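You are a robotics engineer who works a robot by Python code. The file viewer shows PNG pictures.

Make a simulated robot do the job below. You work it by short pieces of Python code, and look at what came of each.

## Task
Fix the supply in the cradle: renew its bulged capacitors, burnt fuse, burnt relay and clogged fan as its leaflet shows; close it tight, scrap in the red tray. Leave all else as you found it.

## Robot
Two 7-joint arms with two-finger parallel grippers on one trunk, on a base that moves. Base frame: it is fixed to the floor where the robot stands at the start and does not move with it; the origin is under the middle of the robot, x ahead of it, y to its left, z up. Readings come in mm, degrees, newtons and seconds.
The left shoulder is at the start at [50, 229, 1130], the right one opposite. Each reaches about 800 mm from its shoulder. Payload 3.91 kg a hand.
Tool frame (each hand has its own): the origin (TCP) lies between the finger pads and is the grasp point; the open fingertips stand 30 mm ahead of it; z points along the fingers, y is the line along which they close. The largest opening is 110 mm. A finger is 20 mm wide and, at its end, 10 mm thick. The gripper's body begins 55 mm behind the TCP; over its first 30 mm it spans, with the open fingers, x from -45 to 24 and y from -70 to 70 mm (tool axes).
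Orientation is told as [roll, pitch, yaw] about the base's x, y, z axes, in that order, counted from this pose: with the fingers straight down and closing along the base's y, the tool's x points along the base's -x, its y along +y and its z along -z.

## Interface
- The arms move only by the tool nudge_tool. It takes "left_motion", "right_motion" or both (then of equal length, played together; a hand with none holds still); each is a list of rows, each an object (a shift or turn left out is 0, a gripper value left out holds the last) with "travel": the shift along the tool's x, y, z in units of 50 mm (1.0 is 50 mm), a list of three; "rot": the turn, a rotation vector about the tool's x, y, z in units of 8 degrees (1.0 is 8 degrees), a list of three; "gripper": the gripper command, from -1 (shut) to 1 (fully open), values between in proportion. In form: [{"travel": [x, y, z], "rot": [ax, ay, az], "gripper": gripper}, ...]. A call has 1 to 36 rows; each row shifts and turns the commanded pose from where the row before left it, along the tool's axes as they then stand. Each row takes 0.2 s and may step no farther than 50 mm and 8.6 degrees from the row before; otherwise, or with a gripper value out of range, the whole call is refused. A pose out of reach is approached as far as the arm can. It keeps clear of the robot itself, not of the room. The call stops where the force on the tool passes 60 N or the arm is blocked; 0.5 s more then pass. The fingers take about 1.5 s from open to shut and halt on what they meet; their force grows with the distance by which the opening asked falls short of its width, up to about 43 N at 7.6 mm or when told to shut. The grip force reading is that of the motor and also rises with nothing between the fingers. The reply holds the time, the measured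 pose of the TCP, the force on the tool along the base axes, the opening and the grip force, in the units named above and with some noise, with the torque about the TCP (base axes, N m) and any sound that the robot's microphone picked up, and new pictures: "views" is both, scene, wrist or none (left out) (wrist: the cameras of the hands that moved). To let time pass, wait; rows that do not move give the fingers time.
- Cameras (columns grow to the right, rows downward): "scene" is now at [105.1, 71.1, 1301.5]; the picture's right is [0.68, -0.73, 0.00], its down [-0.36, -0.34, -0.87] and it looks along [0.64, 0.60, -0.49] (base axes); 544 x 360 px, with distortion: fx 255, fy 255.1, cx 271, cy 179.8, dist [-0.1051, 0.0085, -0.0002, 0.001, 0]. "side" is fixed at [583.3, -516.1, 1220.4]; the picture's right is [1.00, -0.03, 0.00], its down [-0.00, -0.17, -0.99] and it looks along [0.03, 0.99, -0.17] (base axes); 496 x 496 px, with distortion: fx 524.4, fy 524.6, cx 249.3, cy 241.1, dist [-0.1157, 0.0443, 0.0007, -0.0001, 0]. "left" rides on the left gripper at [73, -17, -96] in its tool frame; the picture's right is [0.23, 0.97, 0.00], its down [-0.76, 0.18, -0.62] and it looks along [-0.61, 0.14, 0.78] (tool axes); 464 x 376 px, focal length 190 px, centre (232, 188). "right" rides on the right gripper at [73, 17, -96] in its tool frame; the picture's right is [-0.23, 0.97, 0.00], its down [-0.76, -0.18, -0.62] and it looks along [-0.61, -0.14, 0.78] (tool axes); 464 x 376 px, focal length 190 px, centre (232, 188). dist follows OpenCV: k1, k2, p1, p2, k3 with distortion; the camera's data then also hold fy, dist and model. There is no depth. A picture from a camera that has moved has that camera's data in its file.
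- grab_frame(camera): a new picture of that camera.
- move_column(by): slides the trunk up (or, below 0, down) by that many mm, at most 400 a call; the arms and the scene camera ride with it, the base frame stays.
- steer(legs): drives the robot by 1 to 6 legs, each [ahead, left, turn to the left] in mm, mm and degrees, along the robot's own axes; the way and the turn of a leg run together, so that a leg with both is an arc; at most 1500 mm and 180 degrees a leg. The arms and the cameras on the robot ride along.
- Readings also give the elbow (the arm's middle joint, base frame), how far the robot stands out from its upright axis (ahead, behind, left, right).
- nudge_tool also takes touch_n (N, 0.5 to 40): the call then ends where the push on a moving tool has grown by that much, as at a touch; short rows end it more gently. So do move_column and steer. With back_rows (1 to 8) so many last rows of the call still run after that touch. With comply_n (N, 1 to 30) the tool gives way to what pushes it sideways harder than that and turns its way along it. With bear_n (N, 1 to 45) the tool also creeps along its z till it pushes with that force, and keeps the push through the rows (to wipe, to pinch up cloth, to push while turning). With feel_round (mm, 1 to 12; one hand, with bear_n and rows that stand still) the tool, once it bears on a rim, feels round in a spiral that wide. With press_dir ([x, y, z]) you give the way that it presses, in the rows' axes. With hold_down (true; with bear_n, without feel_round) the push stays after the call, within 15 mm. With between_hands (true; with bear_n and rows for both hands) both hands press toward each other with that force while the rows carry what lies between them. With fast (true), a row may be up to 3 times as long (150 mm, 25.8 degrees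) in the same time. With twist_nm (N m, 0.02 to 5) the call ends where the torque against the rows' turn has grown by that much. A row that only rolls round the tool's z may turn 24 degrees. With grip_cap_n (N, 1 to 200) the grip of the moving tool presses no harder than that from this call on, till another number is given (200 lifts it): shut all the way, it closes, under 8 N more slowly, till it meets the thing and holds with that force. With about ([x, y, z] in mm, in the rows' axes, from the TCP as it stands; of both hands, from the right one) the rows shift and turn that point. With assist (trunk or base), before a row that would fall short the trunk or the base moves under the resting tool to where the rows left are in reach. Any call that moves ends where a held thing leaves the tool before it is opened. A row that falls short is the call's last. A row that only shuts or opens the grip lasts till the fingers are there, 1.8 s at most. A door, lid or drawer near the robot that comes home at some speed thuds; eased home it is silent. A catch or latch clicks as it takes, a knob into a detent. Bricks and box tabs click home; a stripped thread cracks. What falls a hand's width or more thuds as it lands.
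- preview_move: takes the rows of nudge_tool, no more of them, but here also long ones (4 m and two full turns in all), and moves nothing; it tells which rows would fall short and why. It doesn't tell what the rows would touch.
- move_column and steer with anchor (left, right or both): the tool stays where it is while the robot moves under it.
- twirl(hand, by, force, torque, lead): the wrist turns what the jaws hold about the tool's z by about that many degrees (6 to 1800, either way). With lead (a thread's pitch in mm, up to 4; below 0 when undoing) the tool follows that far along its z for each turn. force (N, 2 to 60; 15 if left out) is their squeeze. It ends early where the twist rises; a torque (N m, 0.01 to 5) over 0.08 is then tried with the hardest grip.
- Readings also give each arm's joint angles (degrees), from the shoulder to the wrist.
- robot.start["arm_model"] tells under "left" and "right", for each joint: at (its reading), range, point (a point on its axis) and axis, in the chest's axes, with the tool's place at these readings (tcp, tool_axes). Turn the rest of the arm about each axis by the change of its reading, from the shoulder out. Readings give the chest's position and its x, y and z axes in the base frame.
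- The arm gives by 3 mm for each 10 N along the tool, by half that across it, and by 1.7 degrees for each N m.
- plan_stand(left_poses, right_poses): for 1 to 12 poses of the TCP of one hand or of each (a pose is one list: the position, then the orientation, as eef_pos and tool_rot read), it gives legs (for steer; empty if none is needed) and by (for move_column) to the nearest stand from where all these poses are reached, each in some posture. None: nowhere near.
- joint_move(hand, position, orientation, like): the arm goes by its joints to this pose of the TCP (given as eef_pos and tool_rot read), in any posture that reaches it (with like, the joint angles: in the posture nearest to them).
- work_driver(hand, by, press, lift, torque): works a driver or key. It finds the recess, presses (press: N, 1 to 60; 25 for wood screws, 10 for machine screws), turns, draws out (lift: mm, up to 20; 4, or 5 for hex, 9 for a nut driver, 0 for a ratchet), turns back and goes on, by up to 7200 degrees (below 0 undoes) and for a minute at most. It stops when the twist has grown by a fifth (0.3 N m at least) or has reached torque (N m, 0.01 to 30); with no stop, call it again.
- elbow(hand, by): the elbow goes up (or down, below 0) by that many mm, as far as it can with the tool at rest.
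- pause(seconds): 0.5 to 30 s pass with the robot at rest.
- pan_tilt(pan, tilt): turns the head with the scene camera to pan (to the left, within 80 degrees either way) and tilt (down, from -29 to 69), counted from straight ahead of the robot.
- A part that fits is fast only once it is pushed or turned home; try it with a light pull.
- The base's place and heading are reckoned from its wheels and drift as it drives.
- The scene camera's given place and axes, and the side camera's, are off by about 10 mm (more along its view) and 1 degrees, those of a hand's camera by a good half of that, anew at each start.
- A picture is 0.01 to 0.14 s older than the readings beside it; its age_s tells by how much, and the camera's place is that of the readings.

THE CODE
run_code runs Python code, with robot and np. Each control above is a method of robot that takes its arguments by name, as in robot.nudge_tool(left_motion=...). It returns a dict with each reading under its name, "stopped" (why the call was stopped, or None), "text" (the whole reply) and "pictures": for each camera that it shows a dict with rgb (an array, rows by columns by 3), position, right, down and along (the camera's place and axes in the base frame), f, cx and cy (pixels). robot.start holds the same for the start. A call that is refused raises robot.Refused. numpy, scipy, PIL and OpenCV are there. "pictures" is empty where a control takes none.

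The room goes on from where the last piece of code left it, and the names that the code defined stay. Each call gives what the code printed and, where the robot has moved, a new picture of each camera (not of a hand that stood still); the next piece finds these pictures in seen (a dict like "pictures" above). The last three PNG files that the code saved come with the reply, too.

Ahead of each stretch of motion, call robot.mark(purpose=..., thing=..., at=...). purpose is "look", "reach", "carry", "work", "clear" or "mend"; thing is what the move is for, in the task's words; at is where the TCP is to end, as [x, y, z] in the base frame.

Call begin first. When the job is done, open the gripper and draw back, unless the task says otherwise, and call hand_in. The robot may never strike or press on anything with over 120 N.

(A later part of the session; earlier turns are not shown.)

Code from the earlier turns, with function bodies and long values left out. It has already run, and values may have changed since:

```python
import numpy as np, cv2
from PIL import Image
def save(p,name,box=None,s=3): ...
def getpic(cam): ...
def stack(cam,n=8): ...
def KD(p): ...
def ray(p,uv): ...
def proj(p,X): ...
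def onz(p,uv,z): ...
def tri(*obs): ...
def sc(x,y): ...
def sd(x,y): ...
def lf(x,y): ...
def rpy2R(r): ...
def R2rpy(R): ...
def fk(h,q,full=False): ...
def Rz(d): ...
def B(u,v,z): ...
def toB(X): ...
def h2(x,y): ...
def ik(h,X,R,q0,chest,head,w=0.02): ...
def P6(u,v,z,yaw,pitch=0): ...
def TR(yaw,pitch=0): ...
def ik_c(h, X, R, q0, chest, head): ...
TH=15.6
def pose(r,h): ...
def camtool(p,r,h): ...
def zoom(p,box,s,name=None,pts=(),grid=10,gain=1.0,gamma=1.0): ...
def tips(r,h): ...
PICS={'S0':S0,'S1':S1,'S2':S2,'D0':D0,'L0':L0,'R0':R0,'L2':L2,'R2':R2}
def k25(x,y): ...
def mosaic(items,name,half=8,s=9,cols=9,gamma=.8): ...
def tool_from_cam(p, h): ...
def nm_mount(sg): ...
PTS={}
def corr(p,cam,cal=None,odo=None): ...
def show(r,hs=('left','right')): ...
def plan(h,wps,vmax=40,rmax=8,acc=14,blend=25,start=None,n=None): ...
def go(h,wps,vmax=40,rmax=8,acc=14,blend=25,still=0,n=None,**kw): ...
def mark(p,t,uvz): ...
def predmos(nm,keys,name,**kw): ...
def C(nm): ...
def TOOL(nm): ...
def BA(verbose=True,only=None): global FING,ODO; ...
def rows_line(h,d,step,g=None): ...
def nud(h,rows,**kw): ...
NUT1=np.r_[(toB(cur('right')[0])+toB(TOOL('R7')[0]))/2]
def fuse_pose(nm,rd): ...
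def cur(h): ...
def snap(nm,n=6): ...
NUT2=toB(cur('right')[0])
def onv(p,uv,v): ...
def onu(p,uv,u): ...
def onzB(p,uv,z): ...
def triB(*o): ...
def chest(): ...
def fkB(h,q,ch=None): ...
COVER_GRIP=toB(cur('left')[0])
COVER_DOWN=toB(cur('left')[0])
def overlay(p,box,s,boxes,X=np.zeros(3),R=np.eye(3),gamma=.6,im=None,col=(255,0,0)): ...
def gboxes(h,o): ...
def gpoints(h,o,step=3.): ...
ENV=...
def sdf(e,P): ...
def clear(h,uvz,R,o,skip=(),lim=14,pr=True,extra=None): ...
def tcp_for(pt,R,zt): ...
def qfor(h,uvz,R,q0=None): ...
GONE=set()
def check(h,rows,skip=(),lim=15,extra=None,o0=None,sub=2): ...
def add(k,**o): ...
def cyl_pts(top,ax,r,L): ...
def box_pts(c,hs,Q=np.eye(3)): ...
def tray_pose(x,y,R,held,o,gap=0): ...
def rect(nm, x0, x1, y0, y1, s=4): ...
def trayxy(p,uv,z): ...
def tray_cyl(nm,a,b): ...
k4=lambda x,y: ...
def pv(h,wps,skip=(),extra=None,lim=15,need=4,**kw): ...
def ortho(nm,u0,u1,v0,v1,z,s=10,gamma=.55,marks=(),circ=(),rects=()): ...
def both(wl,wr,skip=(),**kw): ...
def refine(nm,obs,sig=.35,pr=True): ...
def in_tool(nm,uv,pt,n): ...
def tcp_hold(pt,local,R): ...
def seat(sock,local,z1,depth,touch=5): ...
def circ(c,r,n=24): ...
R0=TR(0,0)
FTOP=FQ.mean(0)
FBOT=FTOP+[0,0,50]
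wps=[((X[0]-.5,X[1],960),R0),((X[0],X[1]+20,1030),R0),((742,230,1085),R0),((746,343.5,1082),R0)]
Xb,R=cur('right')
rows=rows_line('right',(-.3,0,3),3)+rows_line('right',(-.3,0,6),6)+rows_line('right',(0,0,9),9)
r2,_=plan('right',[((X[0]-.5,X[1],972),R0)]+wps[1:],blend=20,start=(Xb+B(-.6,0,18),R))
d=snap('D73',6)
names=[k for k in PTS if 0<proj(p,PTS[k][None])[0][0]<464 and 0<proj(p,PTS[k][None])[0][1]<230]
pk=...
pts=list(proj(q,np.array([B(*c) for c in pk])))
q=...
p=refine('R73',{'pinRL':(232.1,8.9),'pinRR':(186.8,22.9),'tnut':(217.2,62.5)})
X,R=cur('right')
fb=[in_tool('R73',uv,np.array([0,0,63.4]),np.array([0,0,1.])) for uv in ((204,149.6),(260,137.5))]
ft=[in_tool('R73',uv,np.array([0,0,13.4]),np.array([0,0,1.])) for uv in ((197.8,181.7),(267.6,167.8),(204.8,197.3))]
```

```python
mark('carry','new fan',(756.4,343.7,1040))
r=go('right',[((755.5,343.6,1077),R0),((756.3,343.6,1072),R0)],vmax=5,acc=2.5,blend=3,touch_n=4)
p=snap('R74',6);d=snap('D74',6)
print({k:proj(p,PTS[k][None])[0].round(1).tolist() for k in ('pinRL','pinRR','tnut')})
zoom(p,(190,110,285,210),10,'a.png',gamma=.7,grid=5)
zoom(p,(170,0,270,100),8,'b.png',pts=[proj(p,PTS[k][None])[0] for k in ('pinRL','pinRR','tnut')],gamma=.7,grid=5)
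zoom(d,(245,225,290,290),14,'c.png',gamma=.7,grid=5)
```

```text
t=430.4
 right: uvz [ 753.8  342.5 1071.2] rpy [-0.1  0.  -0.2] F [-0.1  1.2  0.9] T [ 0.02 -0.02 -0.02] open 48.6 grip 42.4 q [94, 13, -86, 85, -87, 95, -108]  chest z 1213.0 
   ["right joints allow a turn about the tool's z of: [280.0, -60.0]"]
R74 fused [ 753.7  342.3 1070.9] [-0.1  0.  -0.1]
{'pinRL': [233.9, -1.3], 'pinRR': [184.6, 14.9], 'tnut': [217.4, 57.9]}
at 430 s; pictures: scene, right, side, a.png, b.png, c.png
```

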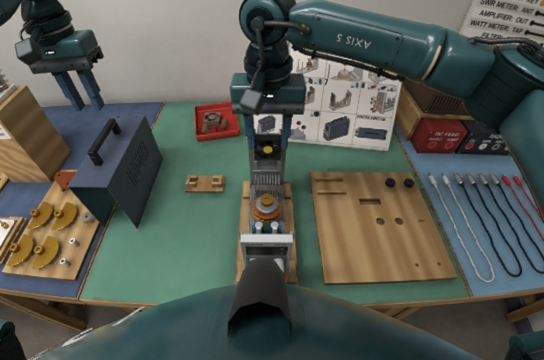

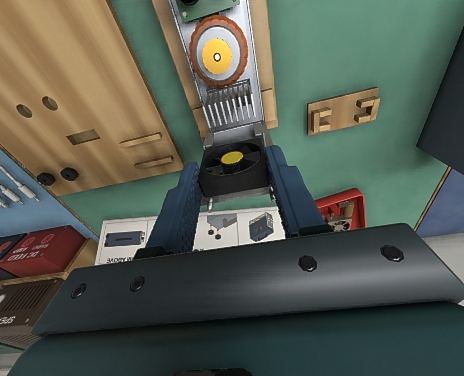

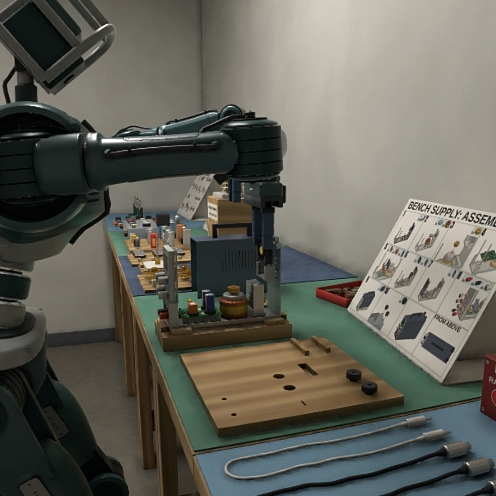

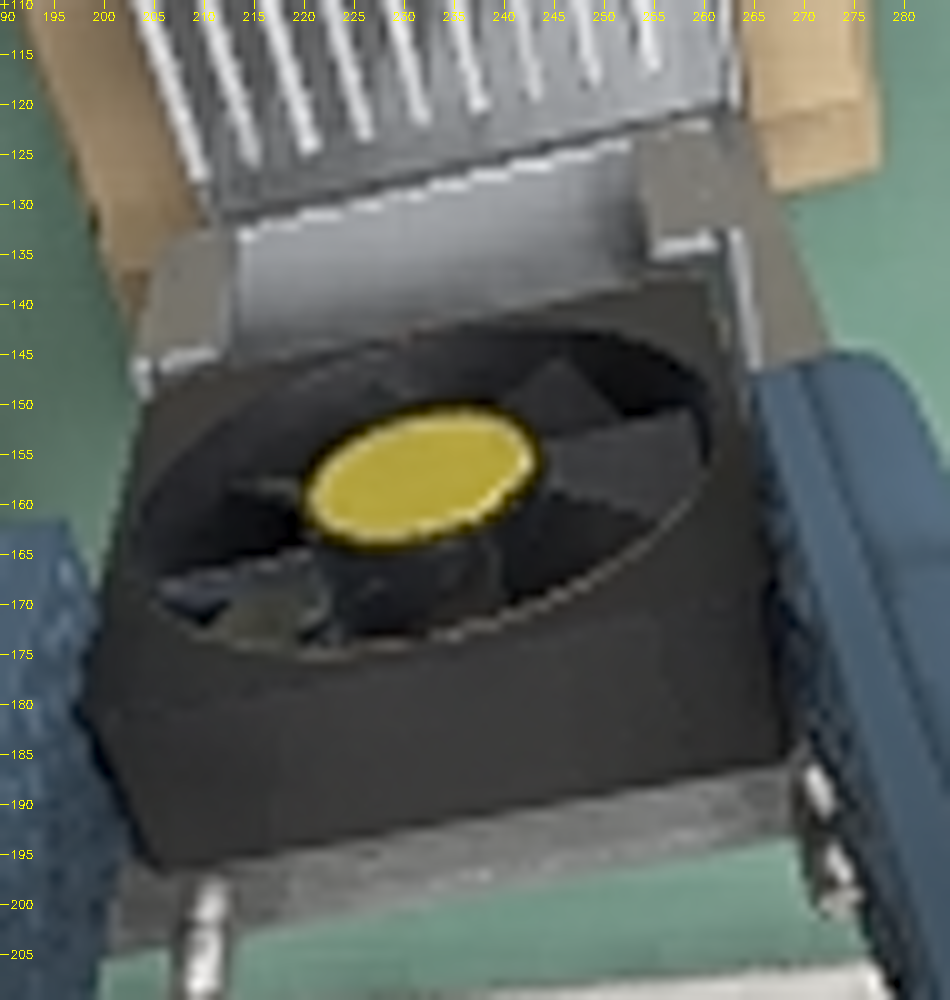

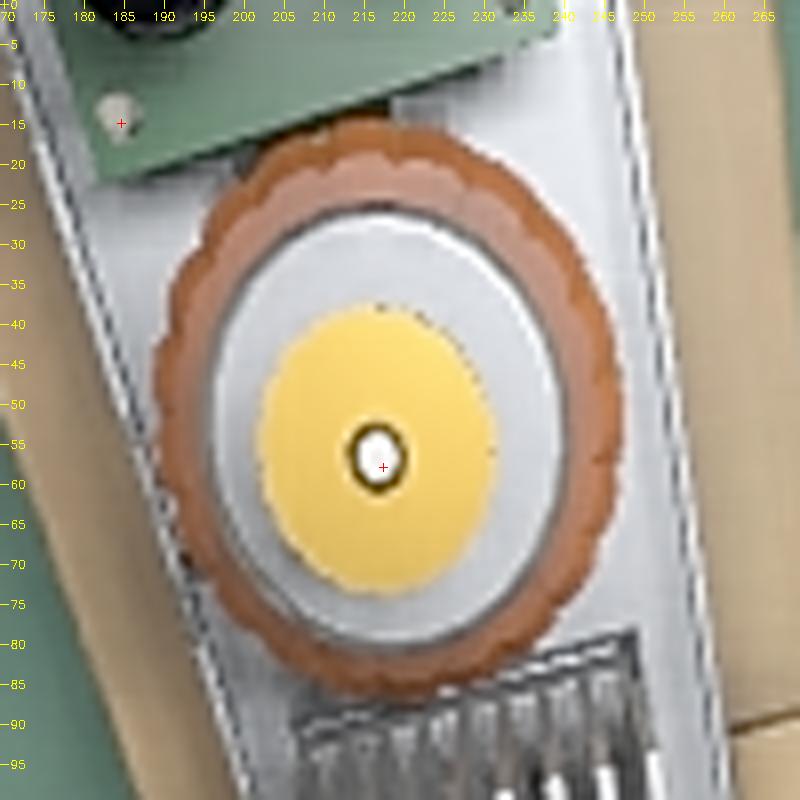

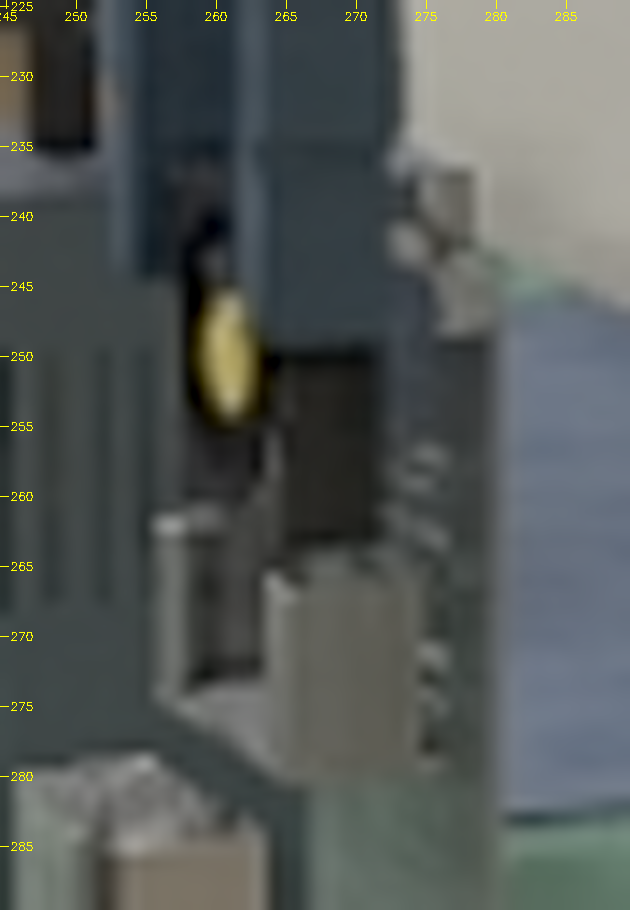

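```python
p=refine('R74',{'pinRR':(184.2,13.9),'tnut':(216.7,56.7)})
X=toB(cur('right')[0]);dd=np.array([756.4-X[0],343.9-X[1],0]);print(dd)
mark('work','new fan',(756.4,343.8,1040))
rows=rows_line('right',dd,1.5)+[{}]+rows_line('right',(0,0,-9),1.5)+rows_line('right',(0,0,-18),3)+rows_line('right',(0,0,-9),1.5)
r=nud('right',rows,touch_n=6)
p=snap('R75',6);d=snap('D75',6)
zoom(p,(190,110,285,210),10,'a.png',gamma=.7,grid=5)
zoom(d,(245,225,290,290),14,'c.png',gamma=.7,grid=5)
```

```text
R74 refined [ 754.43  342.55 1071.11] [-0.09 -0.04 -0.1 ] res [-0.1 -0.   0.2  0.2]
[1.97 1.35 0.  ]
t=432.8 STOPPED: stopped in row 9 (right hand): the force on the tool changed by as much as was asked; the commanded pose now lies on the row's line, as far along as the tool got
 right: uvz [ 754.7  344.6 1064.9] rpy [-0.1  0.  -0.2] F [-0.2 -0.3  0.1] T [0.02 0.03 0.01] open 48.6 grip 43.0 q [93, 13, -87, 84, -87, 95, -108]  chest z 1212.9 
   ["right joints allow a turn about the tool's z of: [280.0, -60.0]", "stopped in row 9 (right hand): the force on the tool changed by as much as was asked; the commanded pose now lies on the row's line, as far along as the tool got"]
R75 fused [ 754.9  344.  1065.3] [-0.1  0.  -0.1]
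at 433 s; pictures: scene, right, side, a.png, c.png
```

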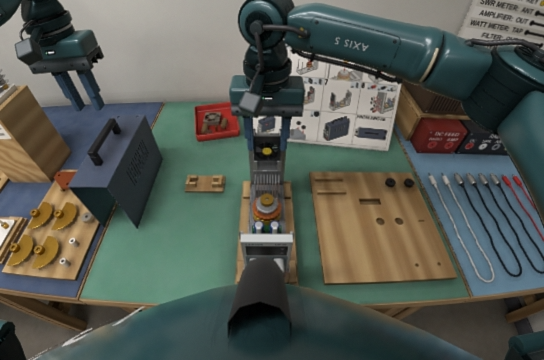

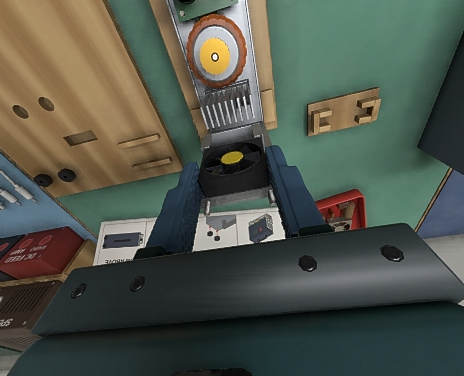

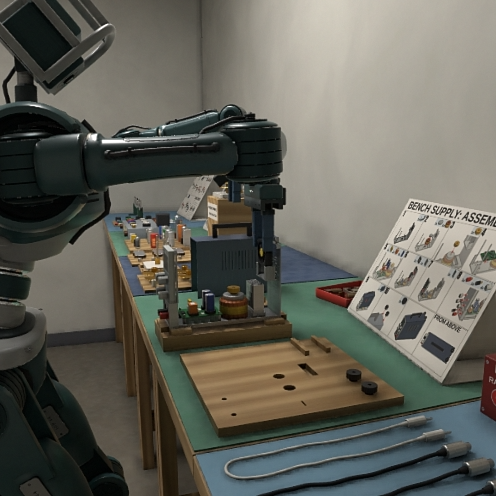

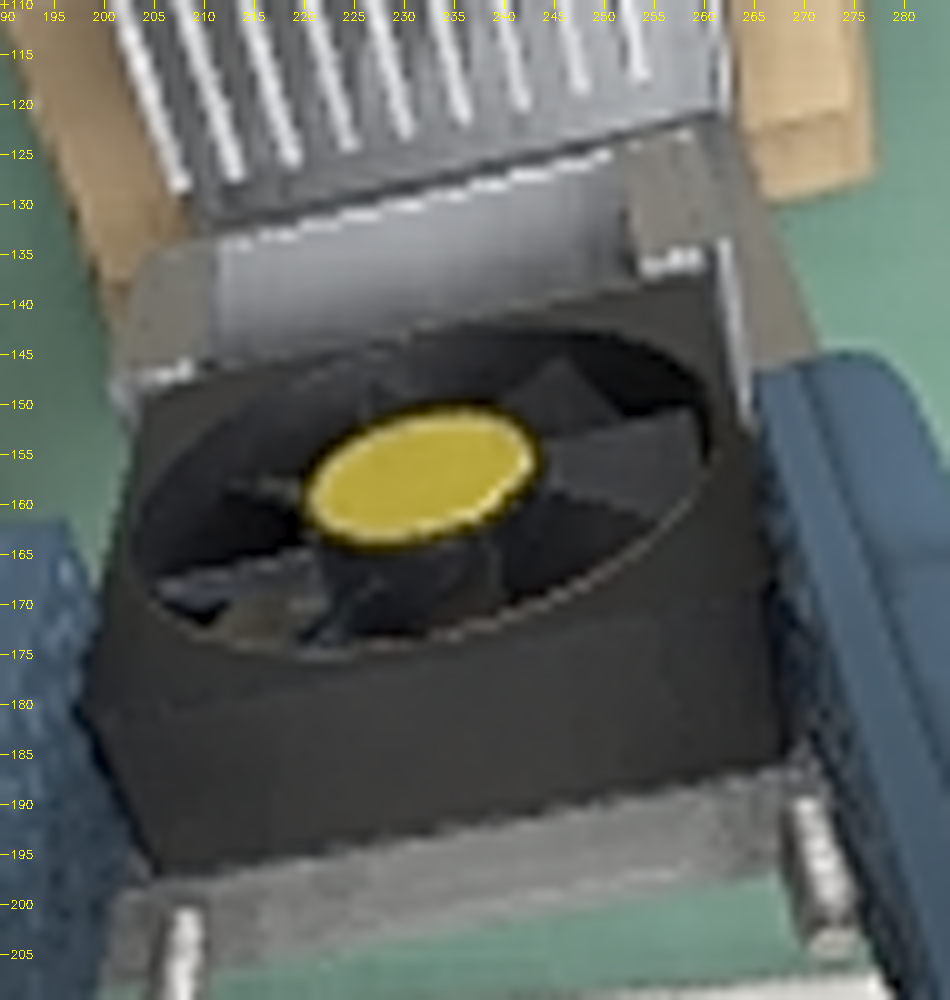

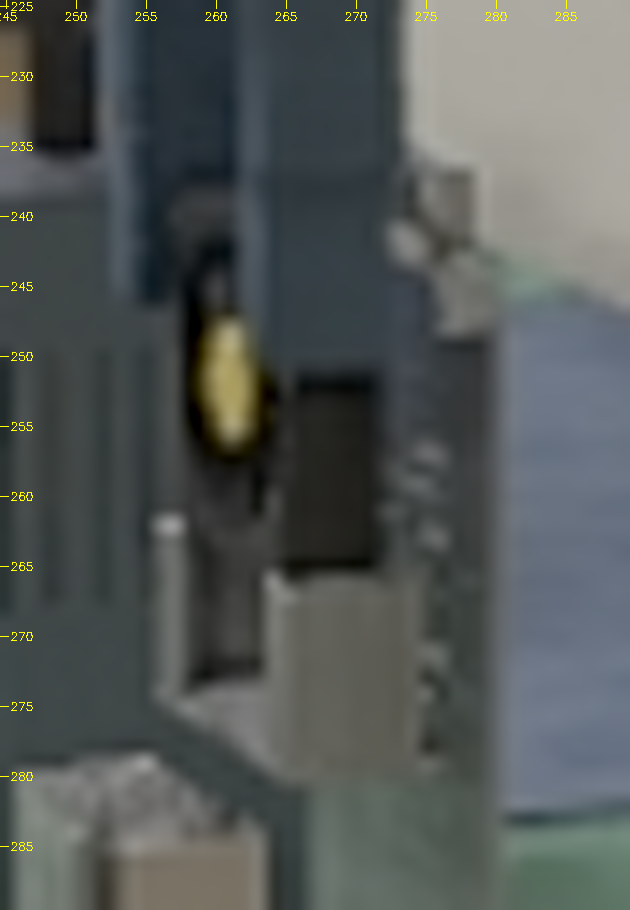

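```python
rows=rows_line('right',(1.9,0,0.5),1.0)+[{}]+rows_line('right',(0,0,-6),1.5)+rows_line('right',(0,0,-15),3)+rows_line('right',(0,0,-9),1.5)
r=nud('right',rows,touch_n=6)
p=snap('R76',6);d=snap('D76',6)
zoom(p,(190,110,285,210),10,'a.png',gamma=.7,grid=5)
zoom(d,(245,225,290,290),14,'c.png',gamma=.7,grid=5)
```

```text
t=437.2 STOPPED: stopped in row 18 (right hand): the force on the tool changed by as much as was asked; the commanded pose now lies on the row's line, as far along as the tool got
 right: uvz [ 756.6  343.4 1039.5] rpy [-0.1  0.  -0.2] F [ 0.6 -0.3 -0.1] T [ 0.01 -0.    0.04] open 48.6 grip 43.3 q [91, 13, -88, 84, -89, 92, -108]  chest z 1212.9 
   ["right joints allow a turn about the tool's z of: [280.0, -60.0]", "stopped in row 18 (right hand): the force on the tool changed by as much as was asked; the commanded pose now lies on the row's line, as far along as the tool got"]
R76 fused [ 756.7  343.7 1039.3] [-0.1  0.1 -0.1]
at 437 s; pictures: scene, right, side, a.png, c.png
```

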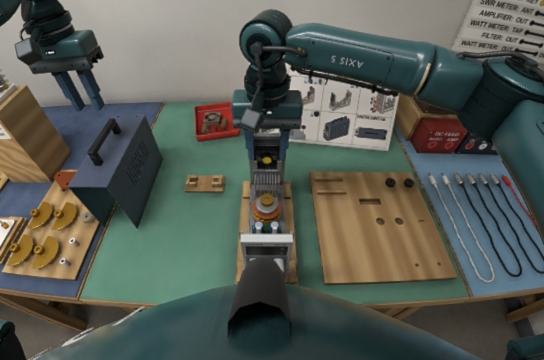

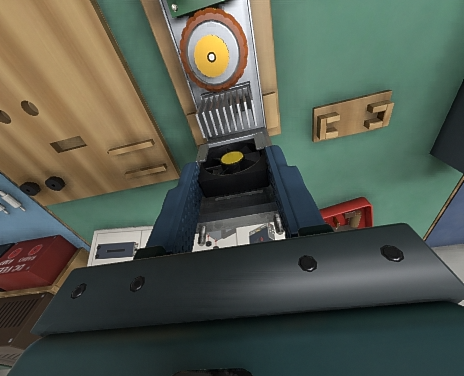

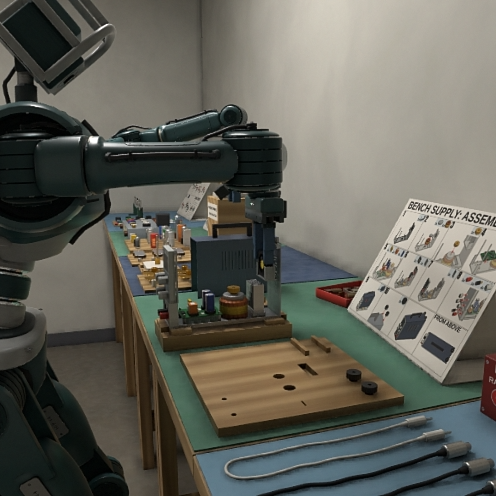

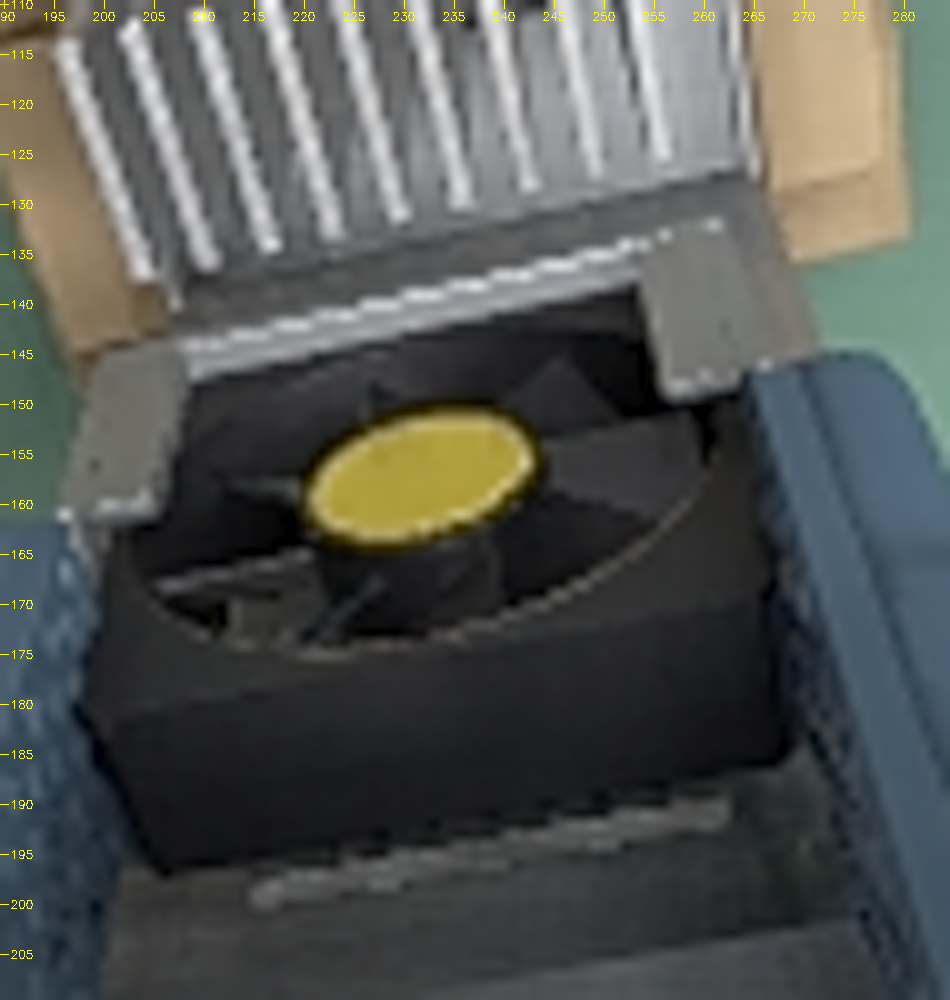

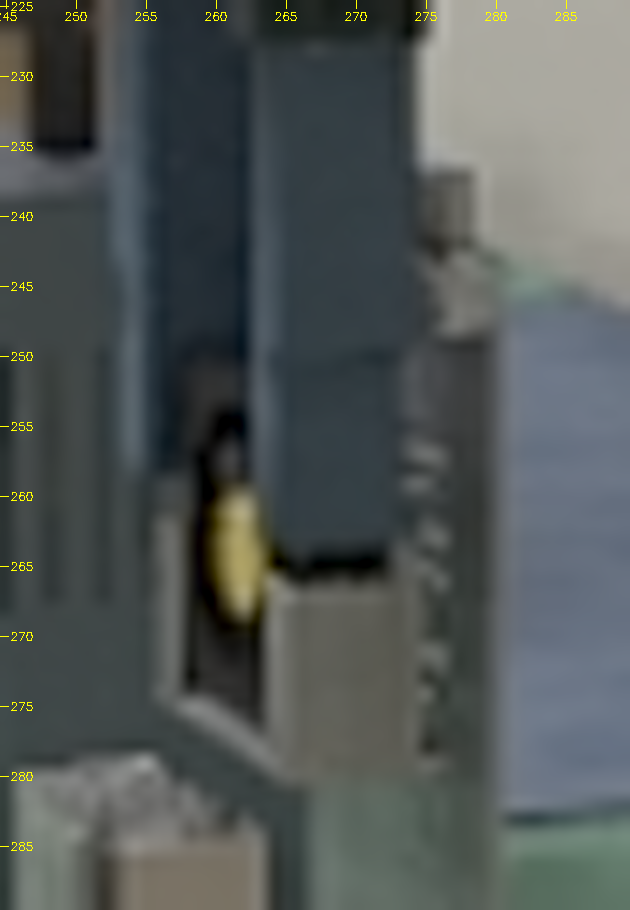

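```python
mark('clear','new fan',(745,343.7,1090))
rows=[{'gripper':59/55-1}]+rows_line('right',(-1,0,8),8)+rows_line('right',(-2,0,14),14)+rows_line('right',(-5,0,18),19)+rows_line('right',(-3,0,8),9)
r=nud('right',rows)
GONE.discard('fan')
p=snap('R77',6);d=snap('D77',6);s=snap('S77',6)
zoom(p,(160,0,310,210),4,'a.png',gamma=.7)
zoom(d,(160,225,290,335),7,'b.png',gamma=.7)
zoom(s,(230,120,305,270),6,'c.png',gamma=.7)
```

```text
t=439.2
 right: uvz [ 744.6  344.8 1088.3] rpy [-0.1  0.  -0.2] F [-0.7  0.4 -0.1] T [-0.   -0.01  0.01] open 58.6 grip 0.0 q [95, 13, -85, 86, -85, 97, -106]  chest z 1213.0 
   ["right joints allow a turn about the tool's z of: [280.0, -60.0]"]
R77 fused [ 745.3  344.7 1088.3] [-0.1  0.  -0.1]
at 439 s; pictures: scene, right, side, a.png, b.png, c.png
```

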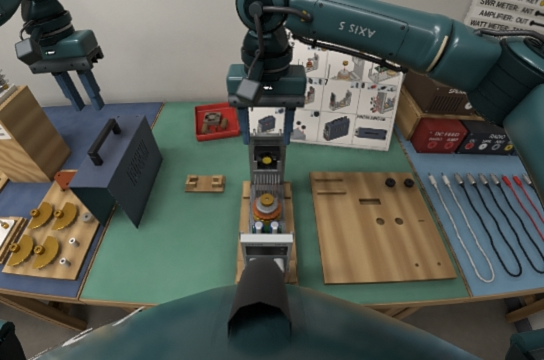

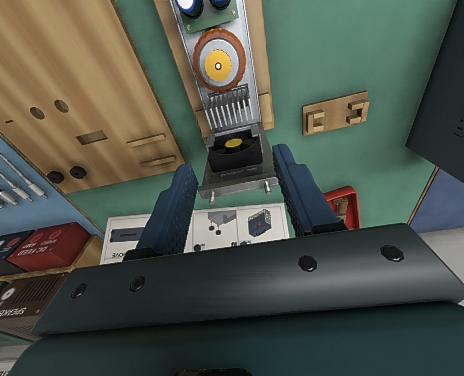

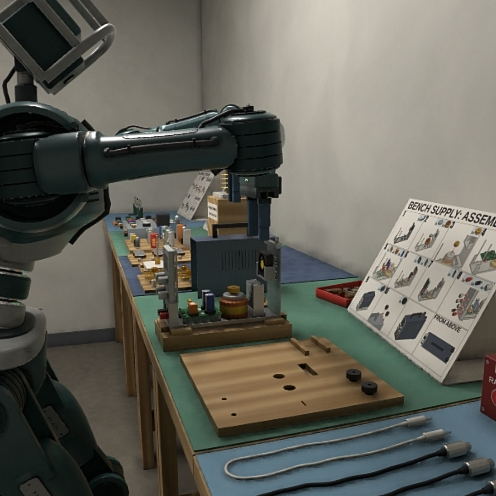

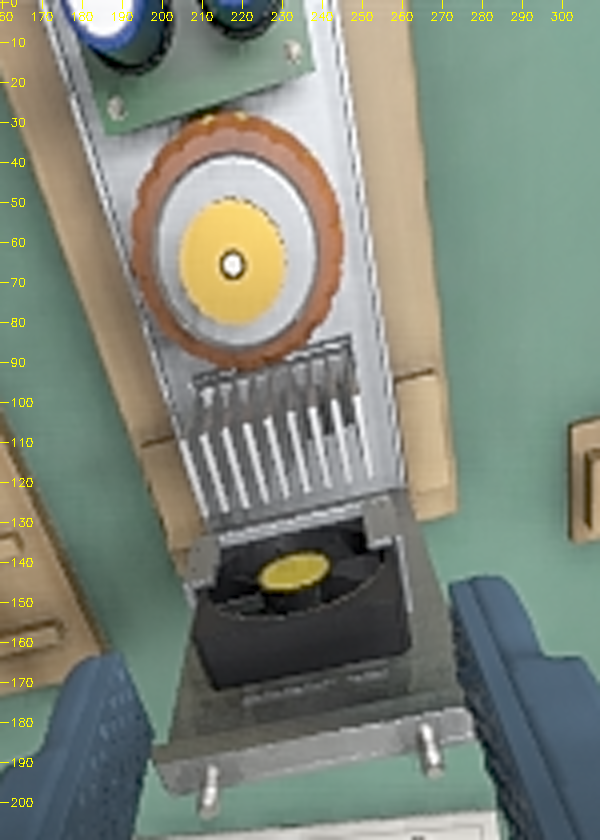

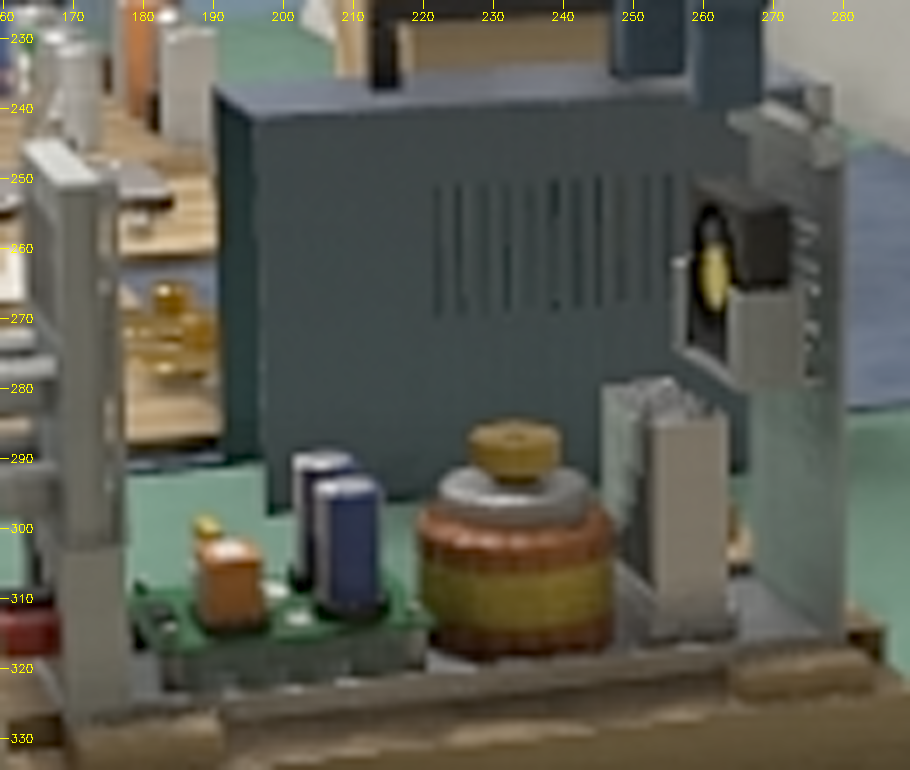

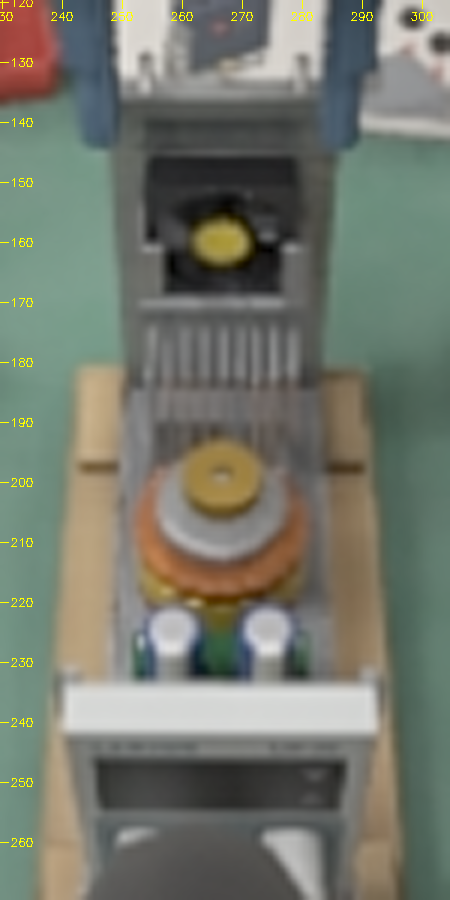

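```python
e=ENV['leaflet'];print(e)
Q,c,hs=e[1],e[2],e[3]
res=[]
for nm in PICS:
    try: q=C(nm)
    except Exception as ex: continue
    cs=[B(*(c+Q@np.array([a*hs[0],b*hs[1],0]))) for a,b in ((0,0),(.1,0),(0,.1))]
    if (cs[0]-np.array(q['position']))@np.array(q['along'])<=0: continue
    u=proj(q,np.array(cs));H,W=q['rgb'].shape[:2]
    if 0<u[0][0]<W and 0<u[0][1]<H:
        res.append((round(abs(np.cross(u[1]-u[0],u[2]-u[0])),1),nm,u[0].round(0).tolist()))
print(sorted(res)[::-1][:25])
```

```text
('o', array([[ 0.12,  0.5 ,  0.86],
       [ 0.99, -0.06, -0.1 ],
       [ 0.  ,  0.86, -0.51]]), array([1039.75,  190.11,  993.22]), array([211.16, 151.29,   3.  ]))
[(np.float64(281.4), 'R12', [423.0, 335.0]), (np.float64(235.5), 'R70', [346.0, 362.0]), (np.float64(156.3), 'R40', [383.0, 272.0]), (np.float64(147.3), 'R9', [82.0, 250.0]), (np.float64(141.8), 'R10', [85.0, 247.0]), (np.float64(130.6), 'R5', [113.0, 249.0]), (np.float64(116.1), 'L28', [443.0, 262.0]), (np.float64(115.0), 'L30', [442.0, 247.0]), (np.float64(114.9), 'L29', [441.0, 262.0]), (np.float64(107.7), 'R76', [186.0, 305.0]), (np.float64(98.6), 'L27', [430.0, 243.0]), (np.float64(93.2), 'R75', [189.0, 290.0]), (np.float64(93.0), 'L13', [120.0, 278.0]), (np.float64(92.0), 'R4', [198.0, 274.0]), (np.float64(90.4), 'R74', [190.0, 287.0]), (np.float64(83.4), 'R73', [191.0, 282.0]), (np.float64(83.4), 'L14', [125.0, 268.0]), (np.float64(81.0), 'R77', [192.0, 281.0]), (np.float64(77.9), 'R3', [200.0, 257.0]), (np.float64(70.4), 'L12', [131.0, 252.0]), (np.float64(55.4), 'R0', [432.0, 261.0]), (np.float64(51.9), 'S8', [328.0, 61.0]), (np.float64(51.9), 'S2', [328.0, 61.0]), (np.float64(51.6), 'S3', [328.0, 62.0]), (np.float64(51.6), 'S10', [328.0, 62.0])]
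at 439 s; pictures: none, as the robot has not moved
```

```python
def leaf(nm,s=2.6,gamma=1.0):
    a,b=np.meshgrid(np.arange(hs[0],-hs[0],-1/s),np.arange(hs[1],-hs[1],-1/s))
    P=c+a[...,None]*Q[:,0]+b[...,None]*Q[:,1]
    uv=proj(C(nm),P.reshape(-1,3)@Rz(TH).T).reshape(a.shape+(2,)).astype(np.float32)
    im=cv2.remap(PICS[nm]['rgbf'],uv[...,0],uv[...,1],cv2.INTER_CUBIC)
    return np.clip(255*(np.clip(im,0,255)/255)**gamma,0,255).astype(np.uint8)
print([ (r[0],r[1]) for r in sorted(res)[::-1] if r[1][0] in 'SD'][:60])
Image.fromarray(leaf('S8',gamma=1.3)).save('a.png')
Image.fromarray(leaf('D77',gamma=1.3)).save('b.png')
Image.fromarray(leaf('R0',gamma=1.3)).save('c.png')
print(list(PICS)[:30])
```

```text
[(np.float64(51.9), 'S8'), (np.float64(51.9), 'S2'), (np.float64(51.6), 'S3'), (np.float64(51.6), 'S10'), (np.float64(51.2), 'S12'), (np.float64(51.2), 'S11'), (np.float64(51.1), 'S6'), (np.float64(43.8), 'D9'), (np.float64(43.8), 'D8'), (np.float64(43.8), 'D77'), (np.float64(43.8), 'D76'), (np.float64(43.8), 'D75'), (np.float64(43.8), 'D74'), (np.float64(43.8), 'D73'), (np.float64(43.8), 'D70'), (np.float64(43.8), 'D7'), (np.float64(43.8), 'D69'), (np.float64(43.8), 'D67'), (np.float64(43.8), 'D65'), (np.float64(43.8), 'D64'), (np.float64(43.8), 'D62'), (np.float64(43.8), 'D60'), (np.float64(43.8), 'D6'), (np.float64(43.8), 'D59'), (np.float64(43.8), 'D58'), (np.float64(43.8), 'D57'), (np.float64(43.8), 'D55'), (np.float64(43.8), 'D54'), (np.float64(43.8), 'D53'), (np.float64(43.8), 'D52'), (np.float64(43.8), 'D51'), (np.float64(43.8), 'D5'), (np.float64(43.8), 'D49'), (np.float64(43.8), 'D47'), (np.float64(43.8), 'D46'), (np.float64(43.8), 'D45'), (np.float64(43.8), 'D44'), (np.float64(43.8), 'D42'), (np.float64(43.8), 'D41'), (np.float64(43.8), 'D4'), (np.float64(43.8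), 'D38'), (np.float64(43.8), 'D37'), (np.float64(43.8), 'D36'), (np.float64(43.8), 'D34'), (np.float64(43.8), 'D32'), (np.float64(43.8), 'D30'), (np.float64(43.8), 'D3'), (np.float64(43.8), 'D27'), (np.float64(43.8), 'D25'), (np.float64(43.8), 'D23'), (np.float64(43.8), 'D21'), (np.float64(43.8), 'D20'), (np.float64(43.8), 'D18'), (np.float64(43.8), 'D17'), (np.float64(43.8), 'D16'), (np.float64(43.8), 'D15'), (np.float64(43.8), 'D14'), (np.float64(43.8), 'D11'), (np.float64(43.8), 'D10'), (np.float64(43.8), 'D0')]
['S0', 'S1', 'S2', 'D0', 'L0', 'R0', 'L2', 'R2', 'R3', 'S3', 'D3', 'R4', 'D4', 'R5', 'D5', 'R6', 'D6', 'S6', 'R7', 'D7', 'R8', 'D8', 'S8', 'R9', 'D9', 'R10', 'D10', 'S10', 'R11', 'D11']
at 439 s; pictures: a.png, b.png, c.png
```

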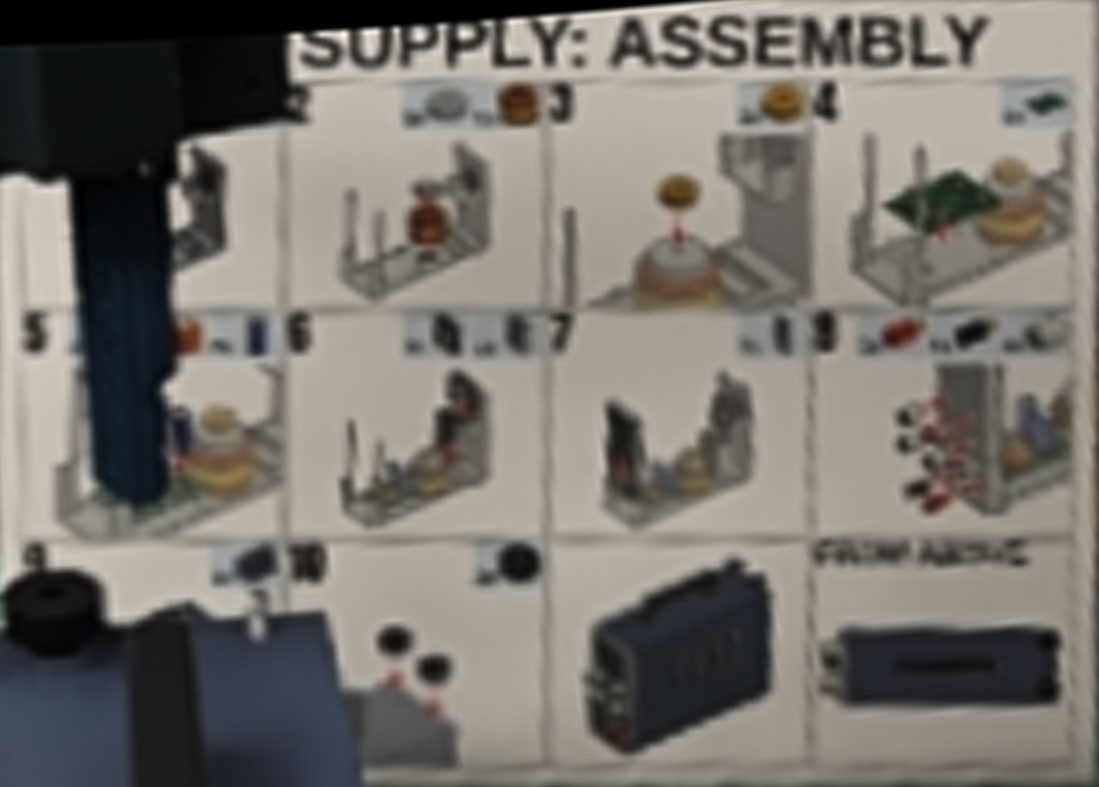

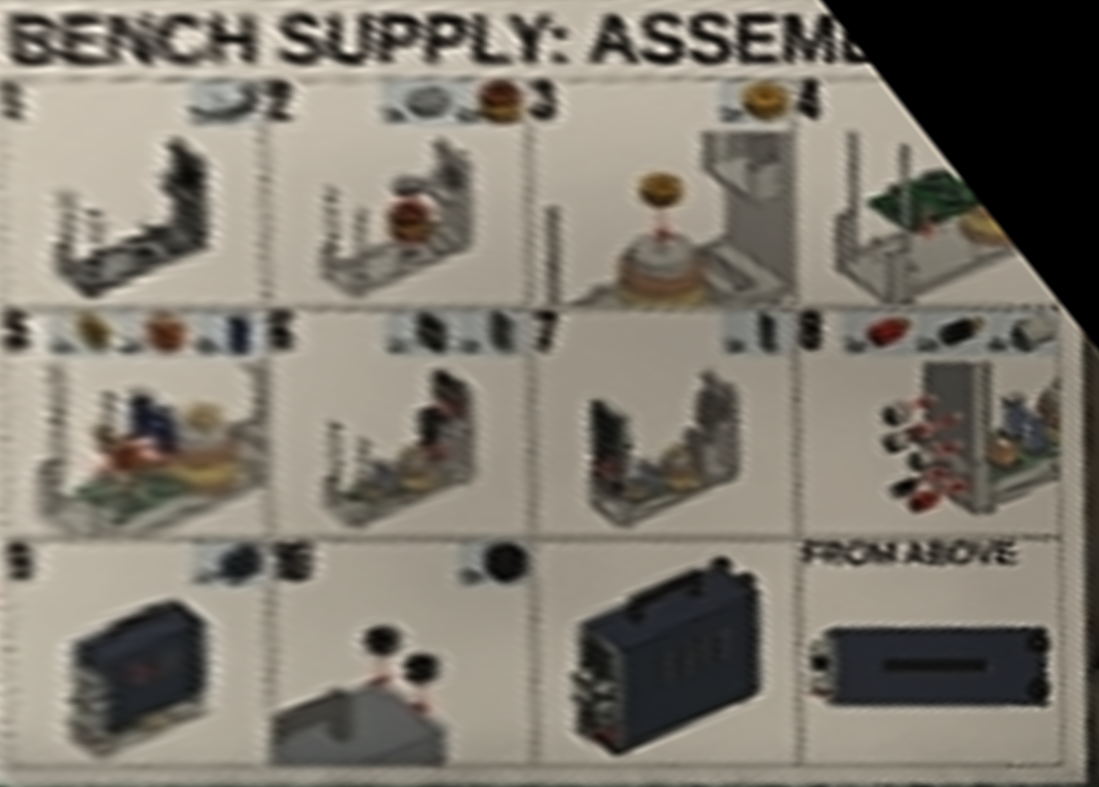

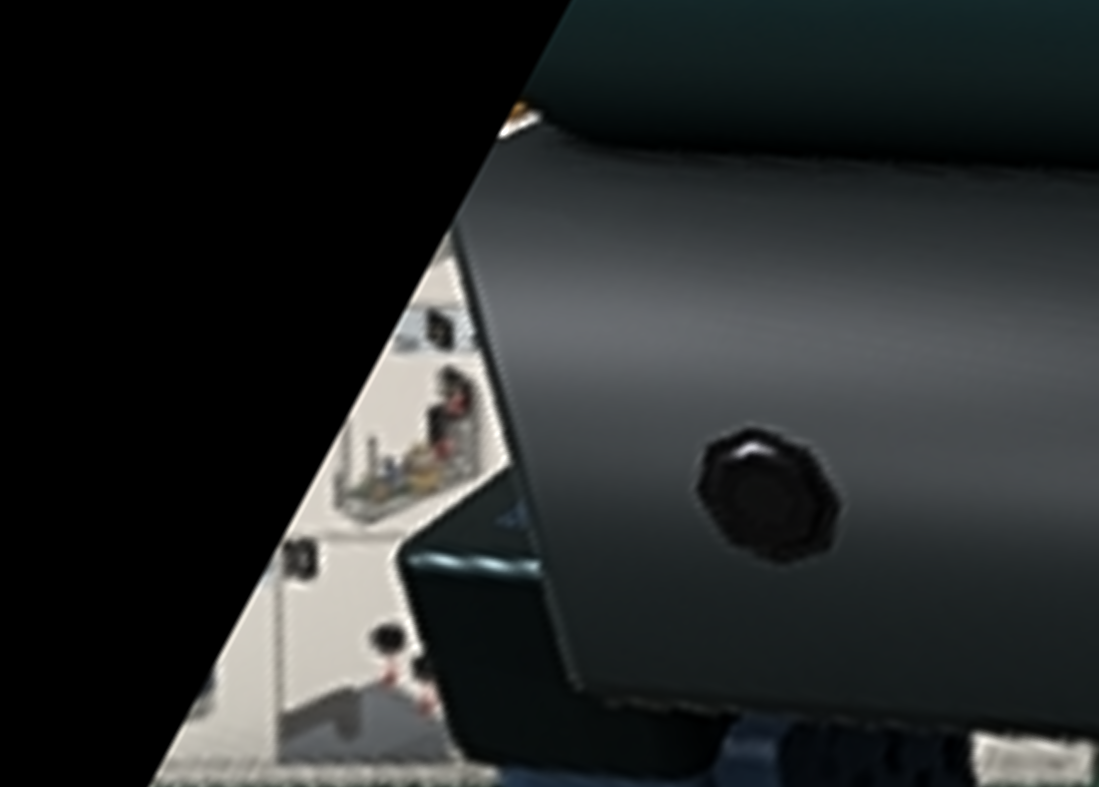

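```python
tiles=[]
for nm in ('R3','R4','R5','R9','R10','R40','L12','L13','L14','S2','S12','S73'):
    im=leaf(nm,s=2.6,gamma=.9)[300:545,20:545].copy();cv2.putText(im,nm,(5,235),0,.6,(255,0,0),2);tiles.append(im)
Image.fromarray(np.vstack([np.hstack(tiles[i:i+3]) for i in range(0,12,3)])).save('a.png')
```

```text
at 439 s; pictures: a.png
```

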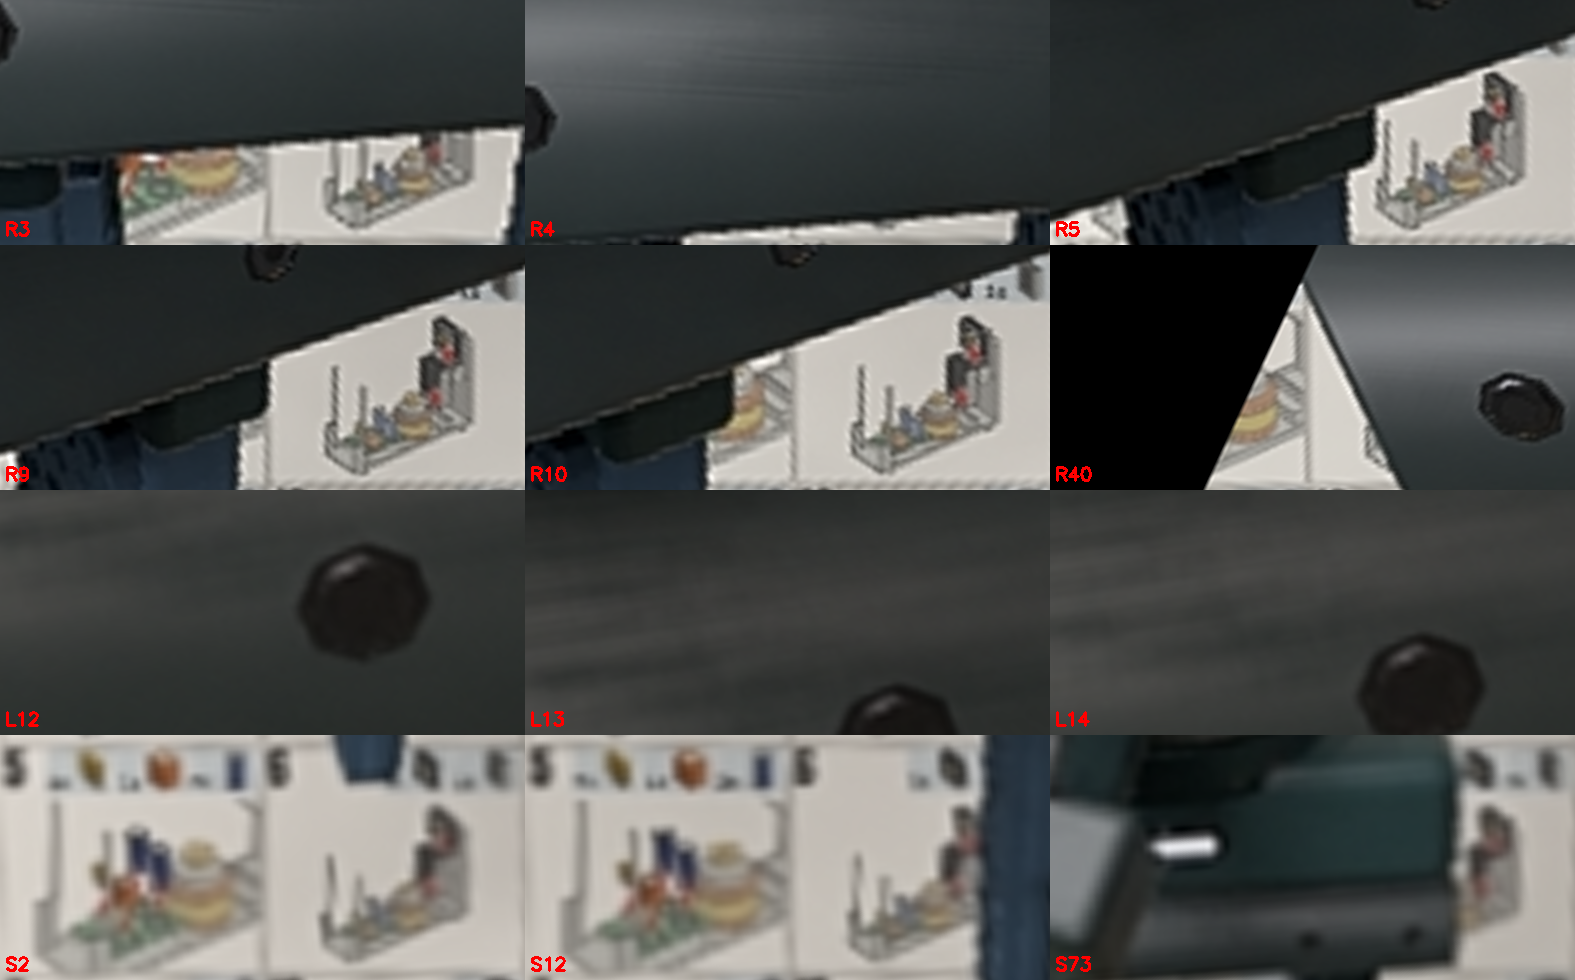

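```python
print(COVER_DOWN,COVER_GRIP,NUT1,NUT2)
l=snap('L78',6)
print([ (k,toB(TOOL(k)[0]).round(1).tolist()) for k in PICS if k[0]=='L'][:12])
hb=[(731,667,1047),(731,683,1047),(840,667,1047),(840,683,1047),(788.4,675,1032)]
zoom(l,(100,0,360,260),4,'a.png',gamma=.6,pts=list(proj(l,np.array([B(*c) for c in hb]))),grid=20)
```

```text
[ 788.35  674.98 1047.47] [ 672.74  343.74 1089.04] [800.72  34.76 905.03] [800.43 -14.69 905.27]
L78 fused [ 789.2  674.3 1133. ] [0.1 0.1 0.1]
[('L0', [450.9, 337.1, 1164.9]), ('L2', [630.8, 789.5, 1164.1]), ('L12', [671.7, 343.6, 1154.6]), ('L13', [672.7, 343.7, 1089.0]), ('L14', [671.5, 343.4, 1111.9]), ('L15', [671.4, 344.1, 1271.3]), ('L16', [788.4, 675.0, 1047.5]), ('L17', [650.9, 376.9, 1005.5]), ('L18', [641.3, 367.7, 965.8]), ('L19', [642.2, 368.2, 967.6]), ('L20', [643.5, 368.6, 997.9]), ('L21', [1022.0, 473.0, 913.7])]
at 439 s; pictures: a.png
```

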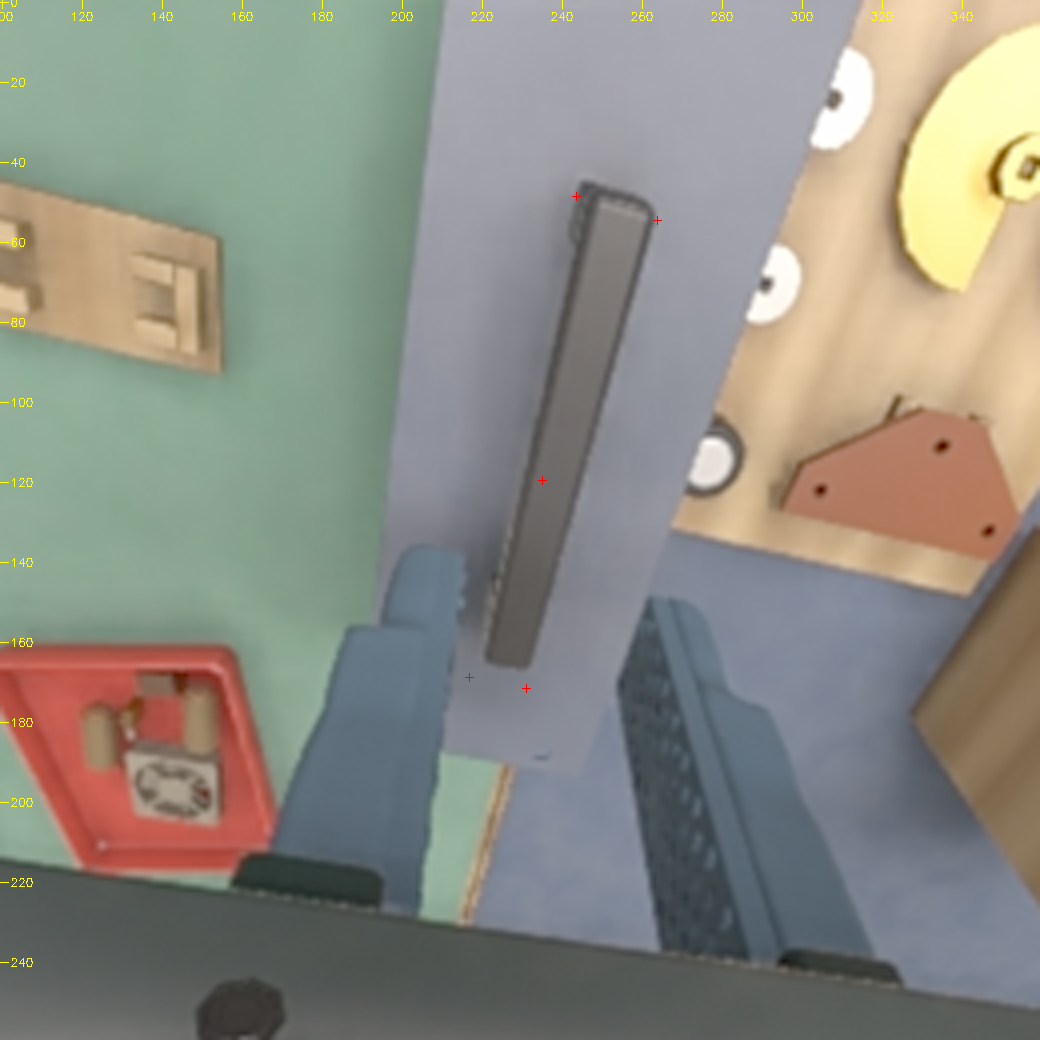

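```python
for z in (1043,1045,1047):
    print(z,[onzB(l,uv,z).round(1).tolist() for uv in ((248.5,49),(262,52.3),(221.5,164),(231.5,165.5))])
wps=[((745,300,1100),R0,55),((790,80,1020),R0,38),((800,34.8,975),R0,34),((800,34.8,938),R0,34)]
if pv('right',wps):
    mark('reach','thumb nut (first)',NUT1)
    r=go('right',wps)
    p=snap('R79',6)
    zoom(p,(170,100,300,230),7,'a.png',gamma=.6,pts=list(proj(p,circ((800.7,34.8,885.6),12,12))))
```

```text
1043 [[730.5, 671.0, 1043.0], [730.1, 681.7, 1043.0], [835.3, 671.1, 1043.0], [834.7, 682.2, 1043.0]]
1045 [[730.5, 670.8, 1045.0], [730.1, 681.4, 1045.0], [834.1, 670.9, 1045.0], [833.5, 681.9, 1045.0]]
1047 [[730.4, 670.6, 1047.0], [730.0, 681.1, 1047.0], [832.8, 670.7, 1047.0], [832.2, 681.6, 1047.0]]
12 rows: every row is in reach
clearance {'studR': (13.7, 'tip', 2), 'flange': (14.7, 'tip', 3)}
t=442.1
 right: uvz [798.8  35.6 938.9] rpy [ 0.1 -0.1 -0. ] F [-0.1 -0.9  0.4] T [0.02 0.   0.  ] open 34.1 grip 0.1 q [80, 51, -91, 85, -95, 81, -146]  chest z 1212.3 
   ["right joints allow a turn about the tool's z of: [320.0, -20.0]"]
R79 fused [798.8  34.7 938. ] [ 0.1 -0.1  0.1]
at 442 s; pictures: scene, right, side, a.png
```

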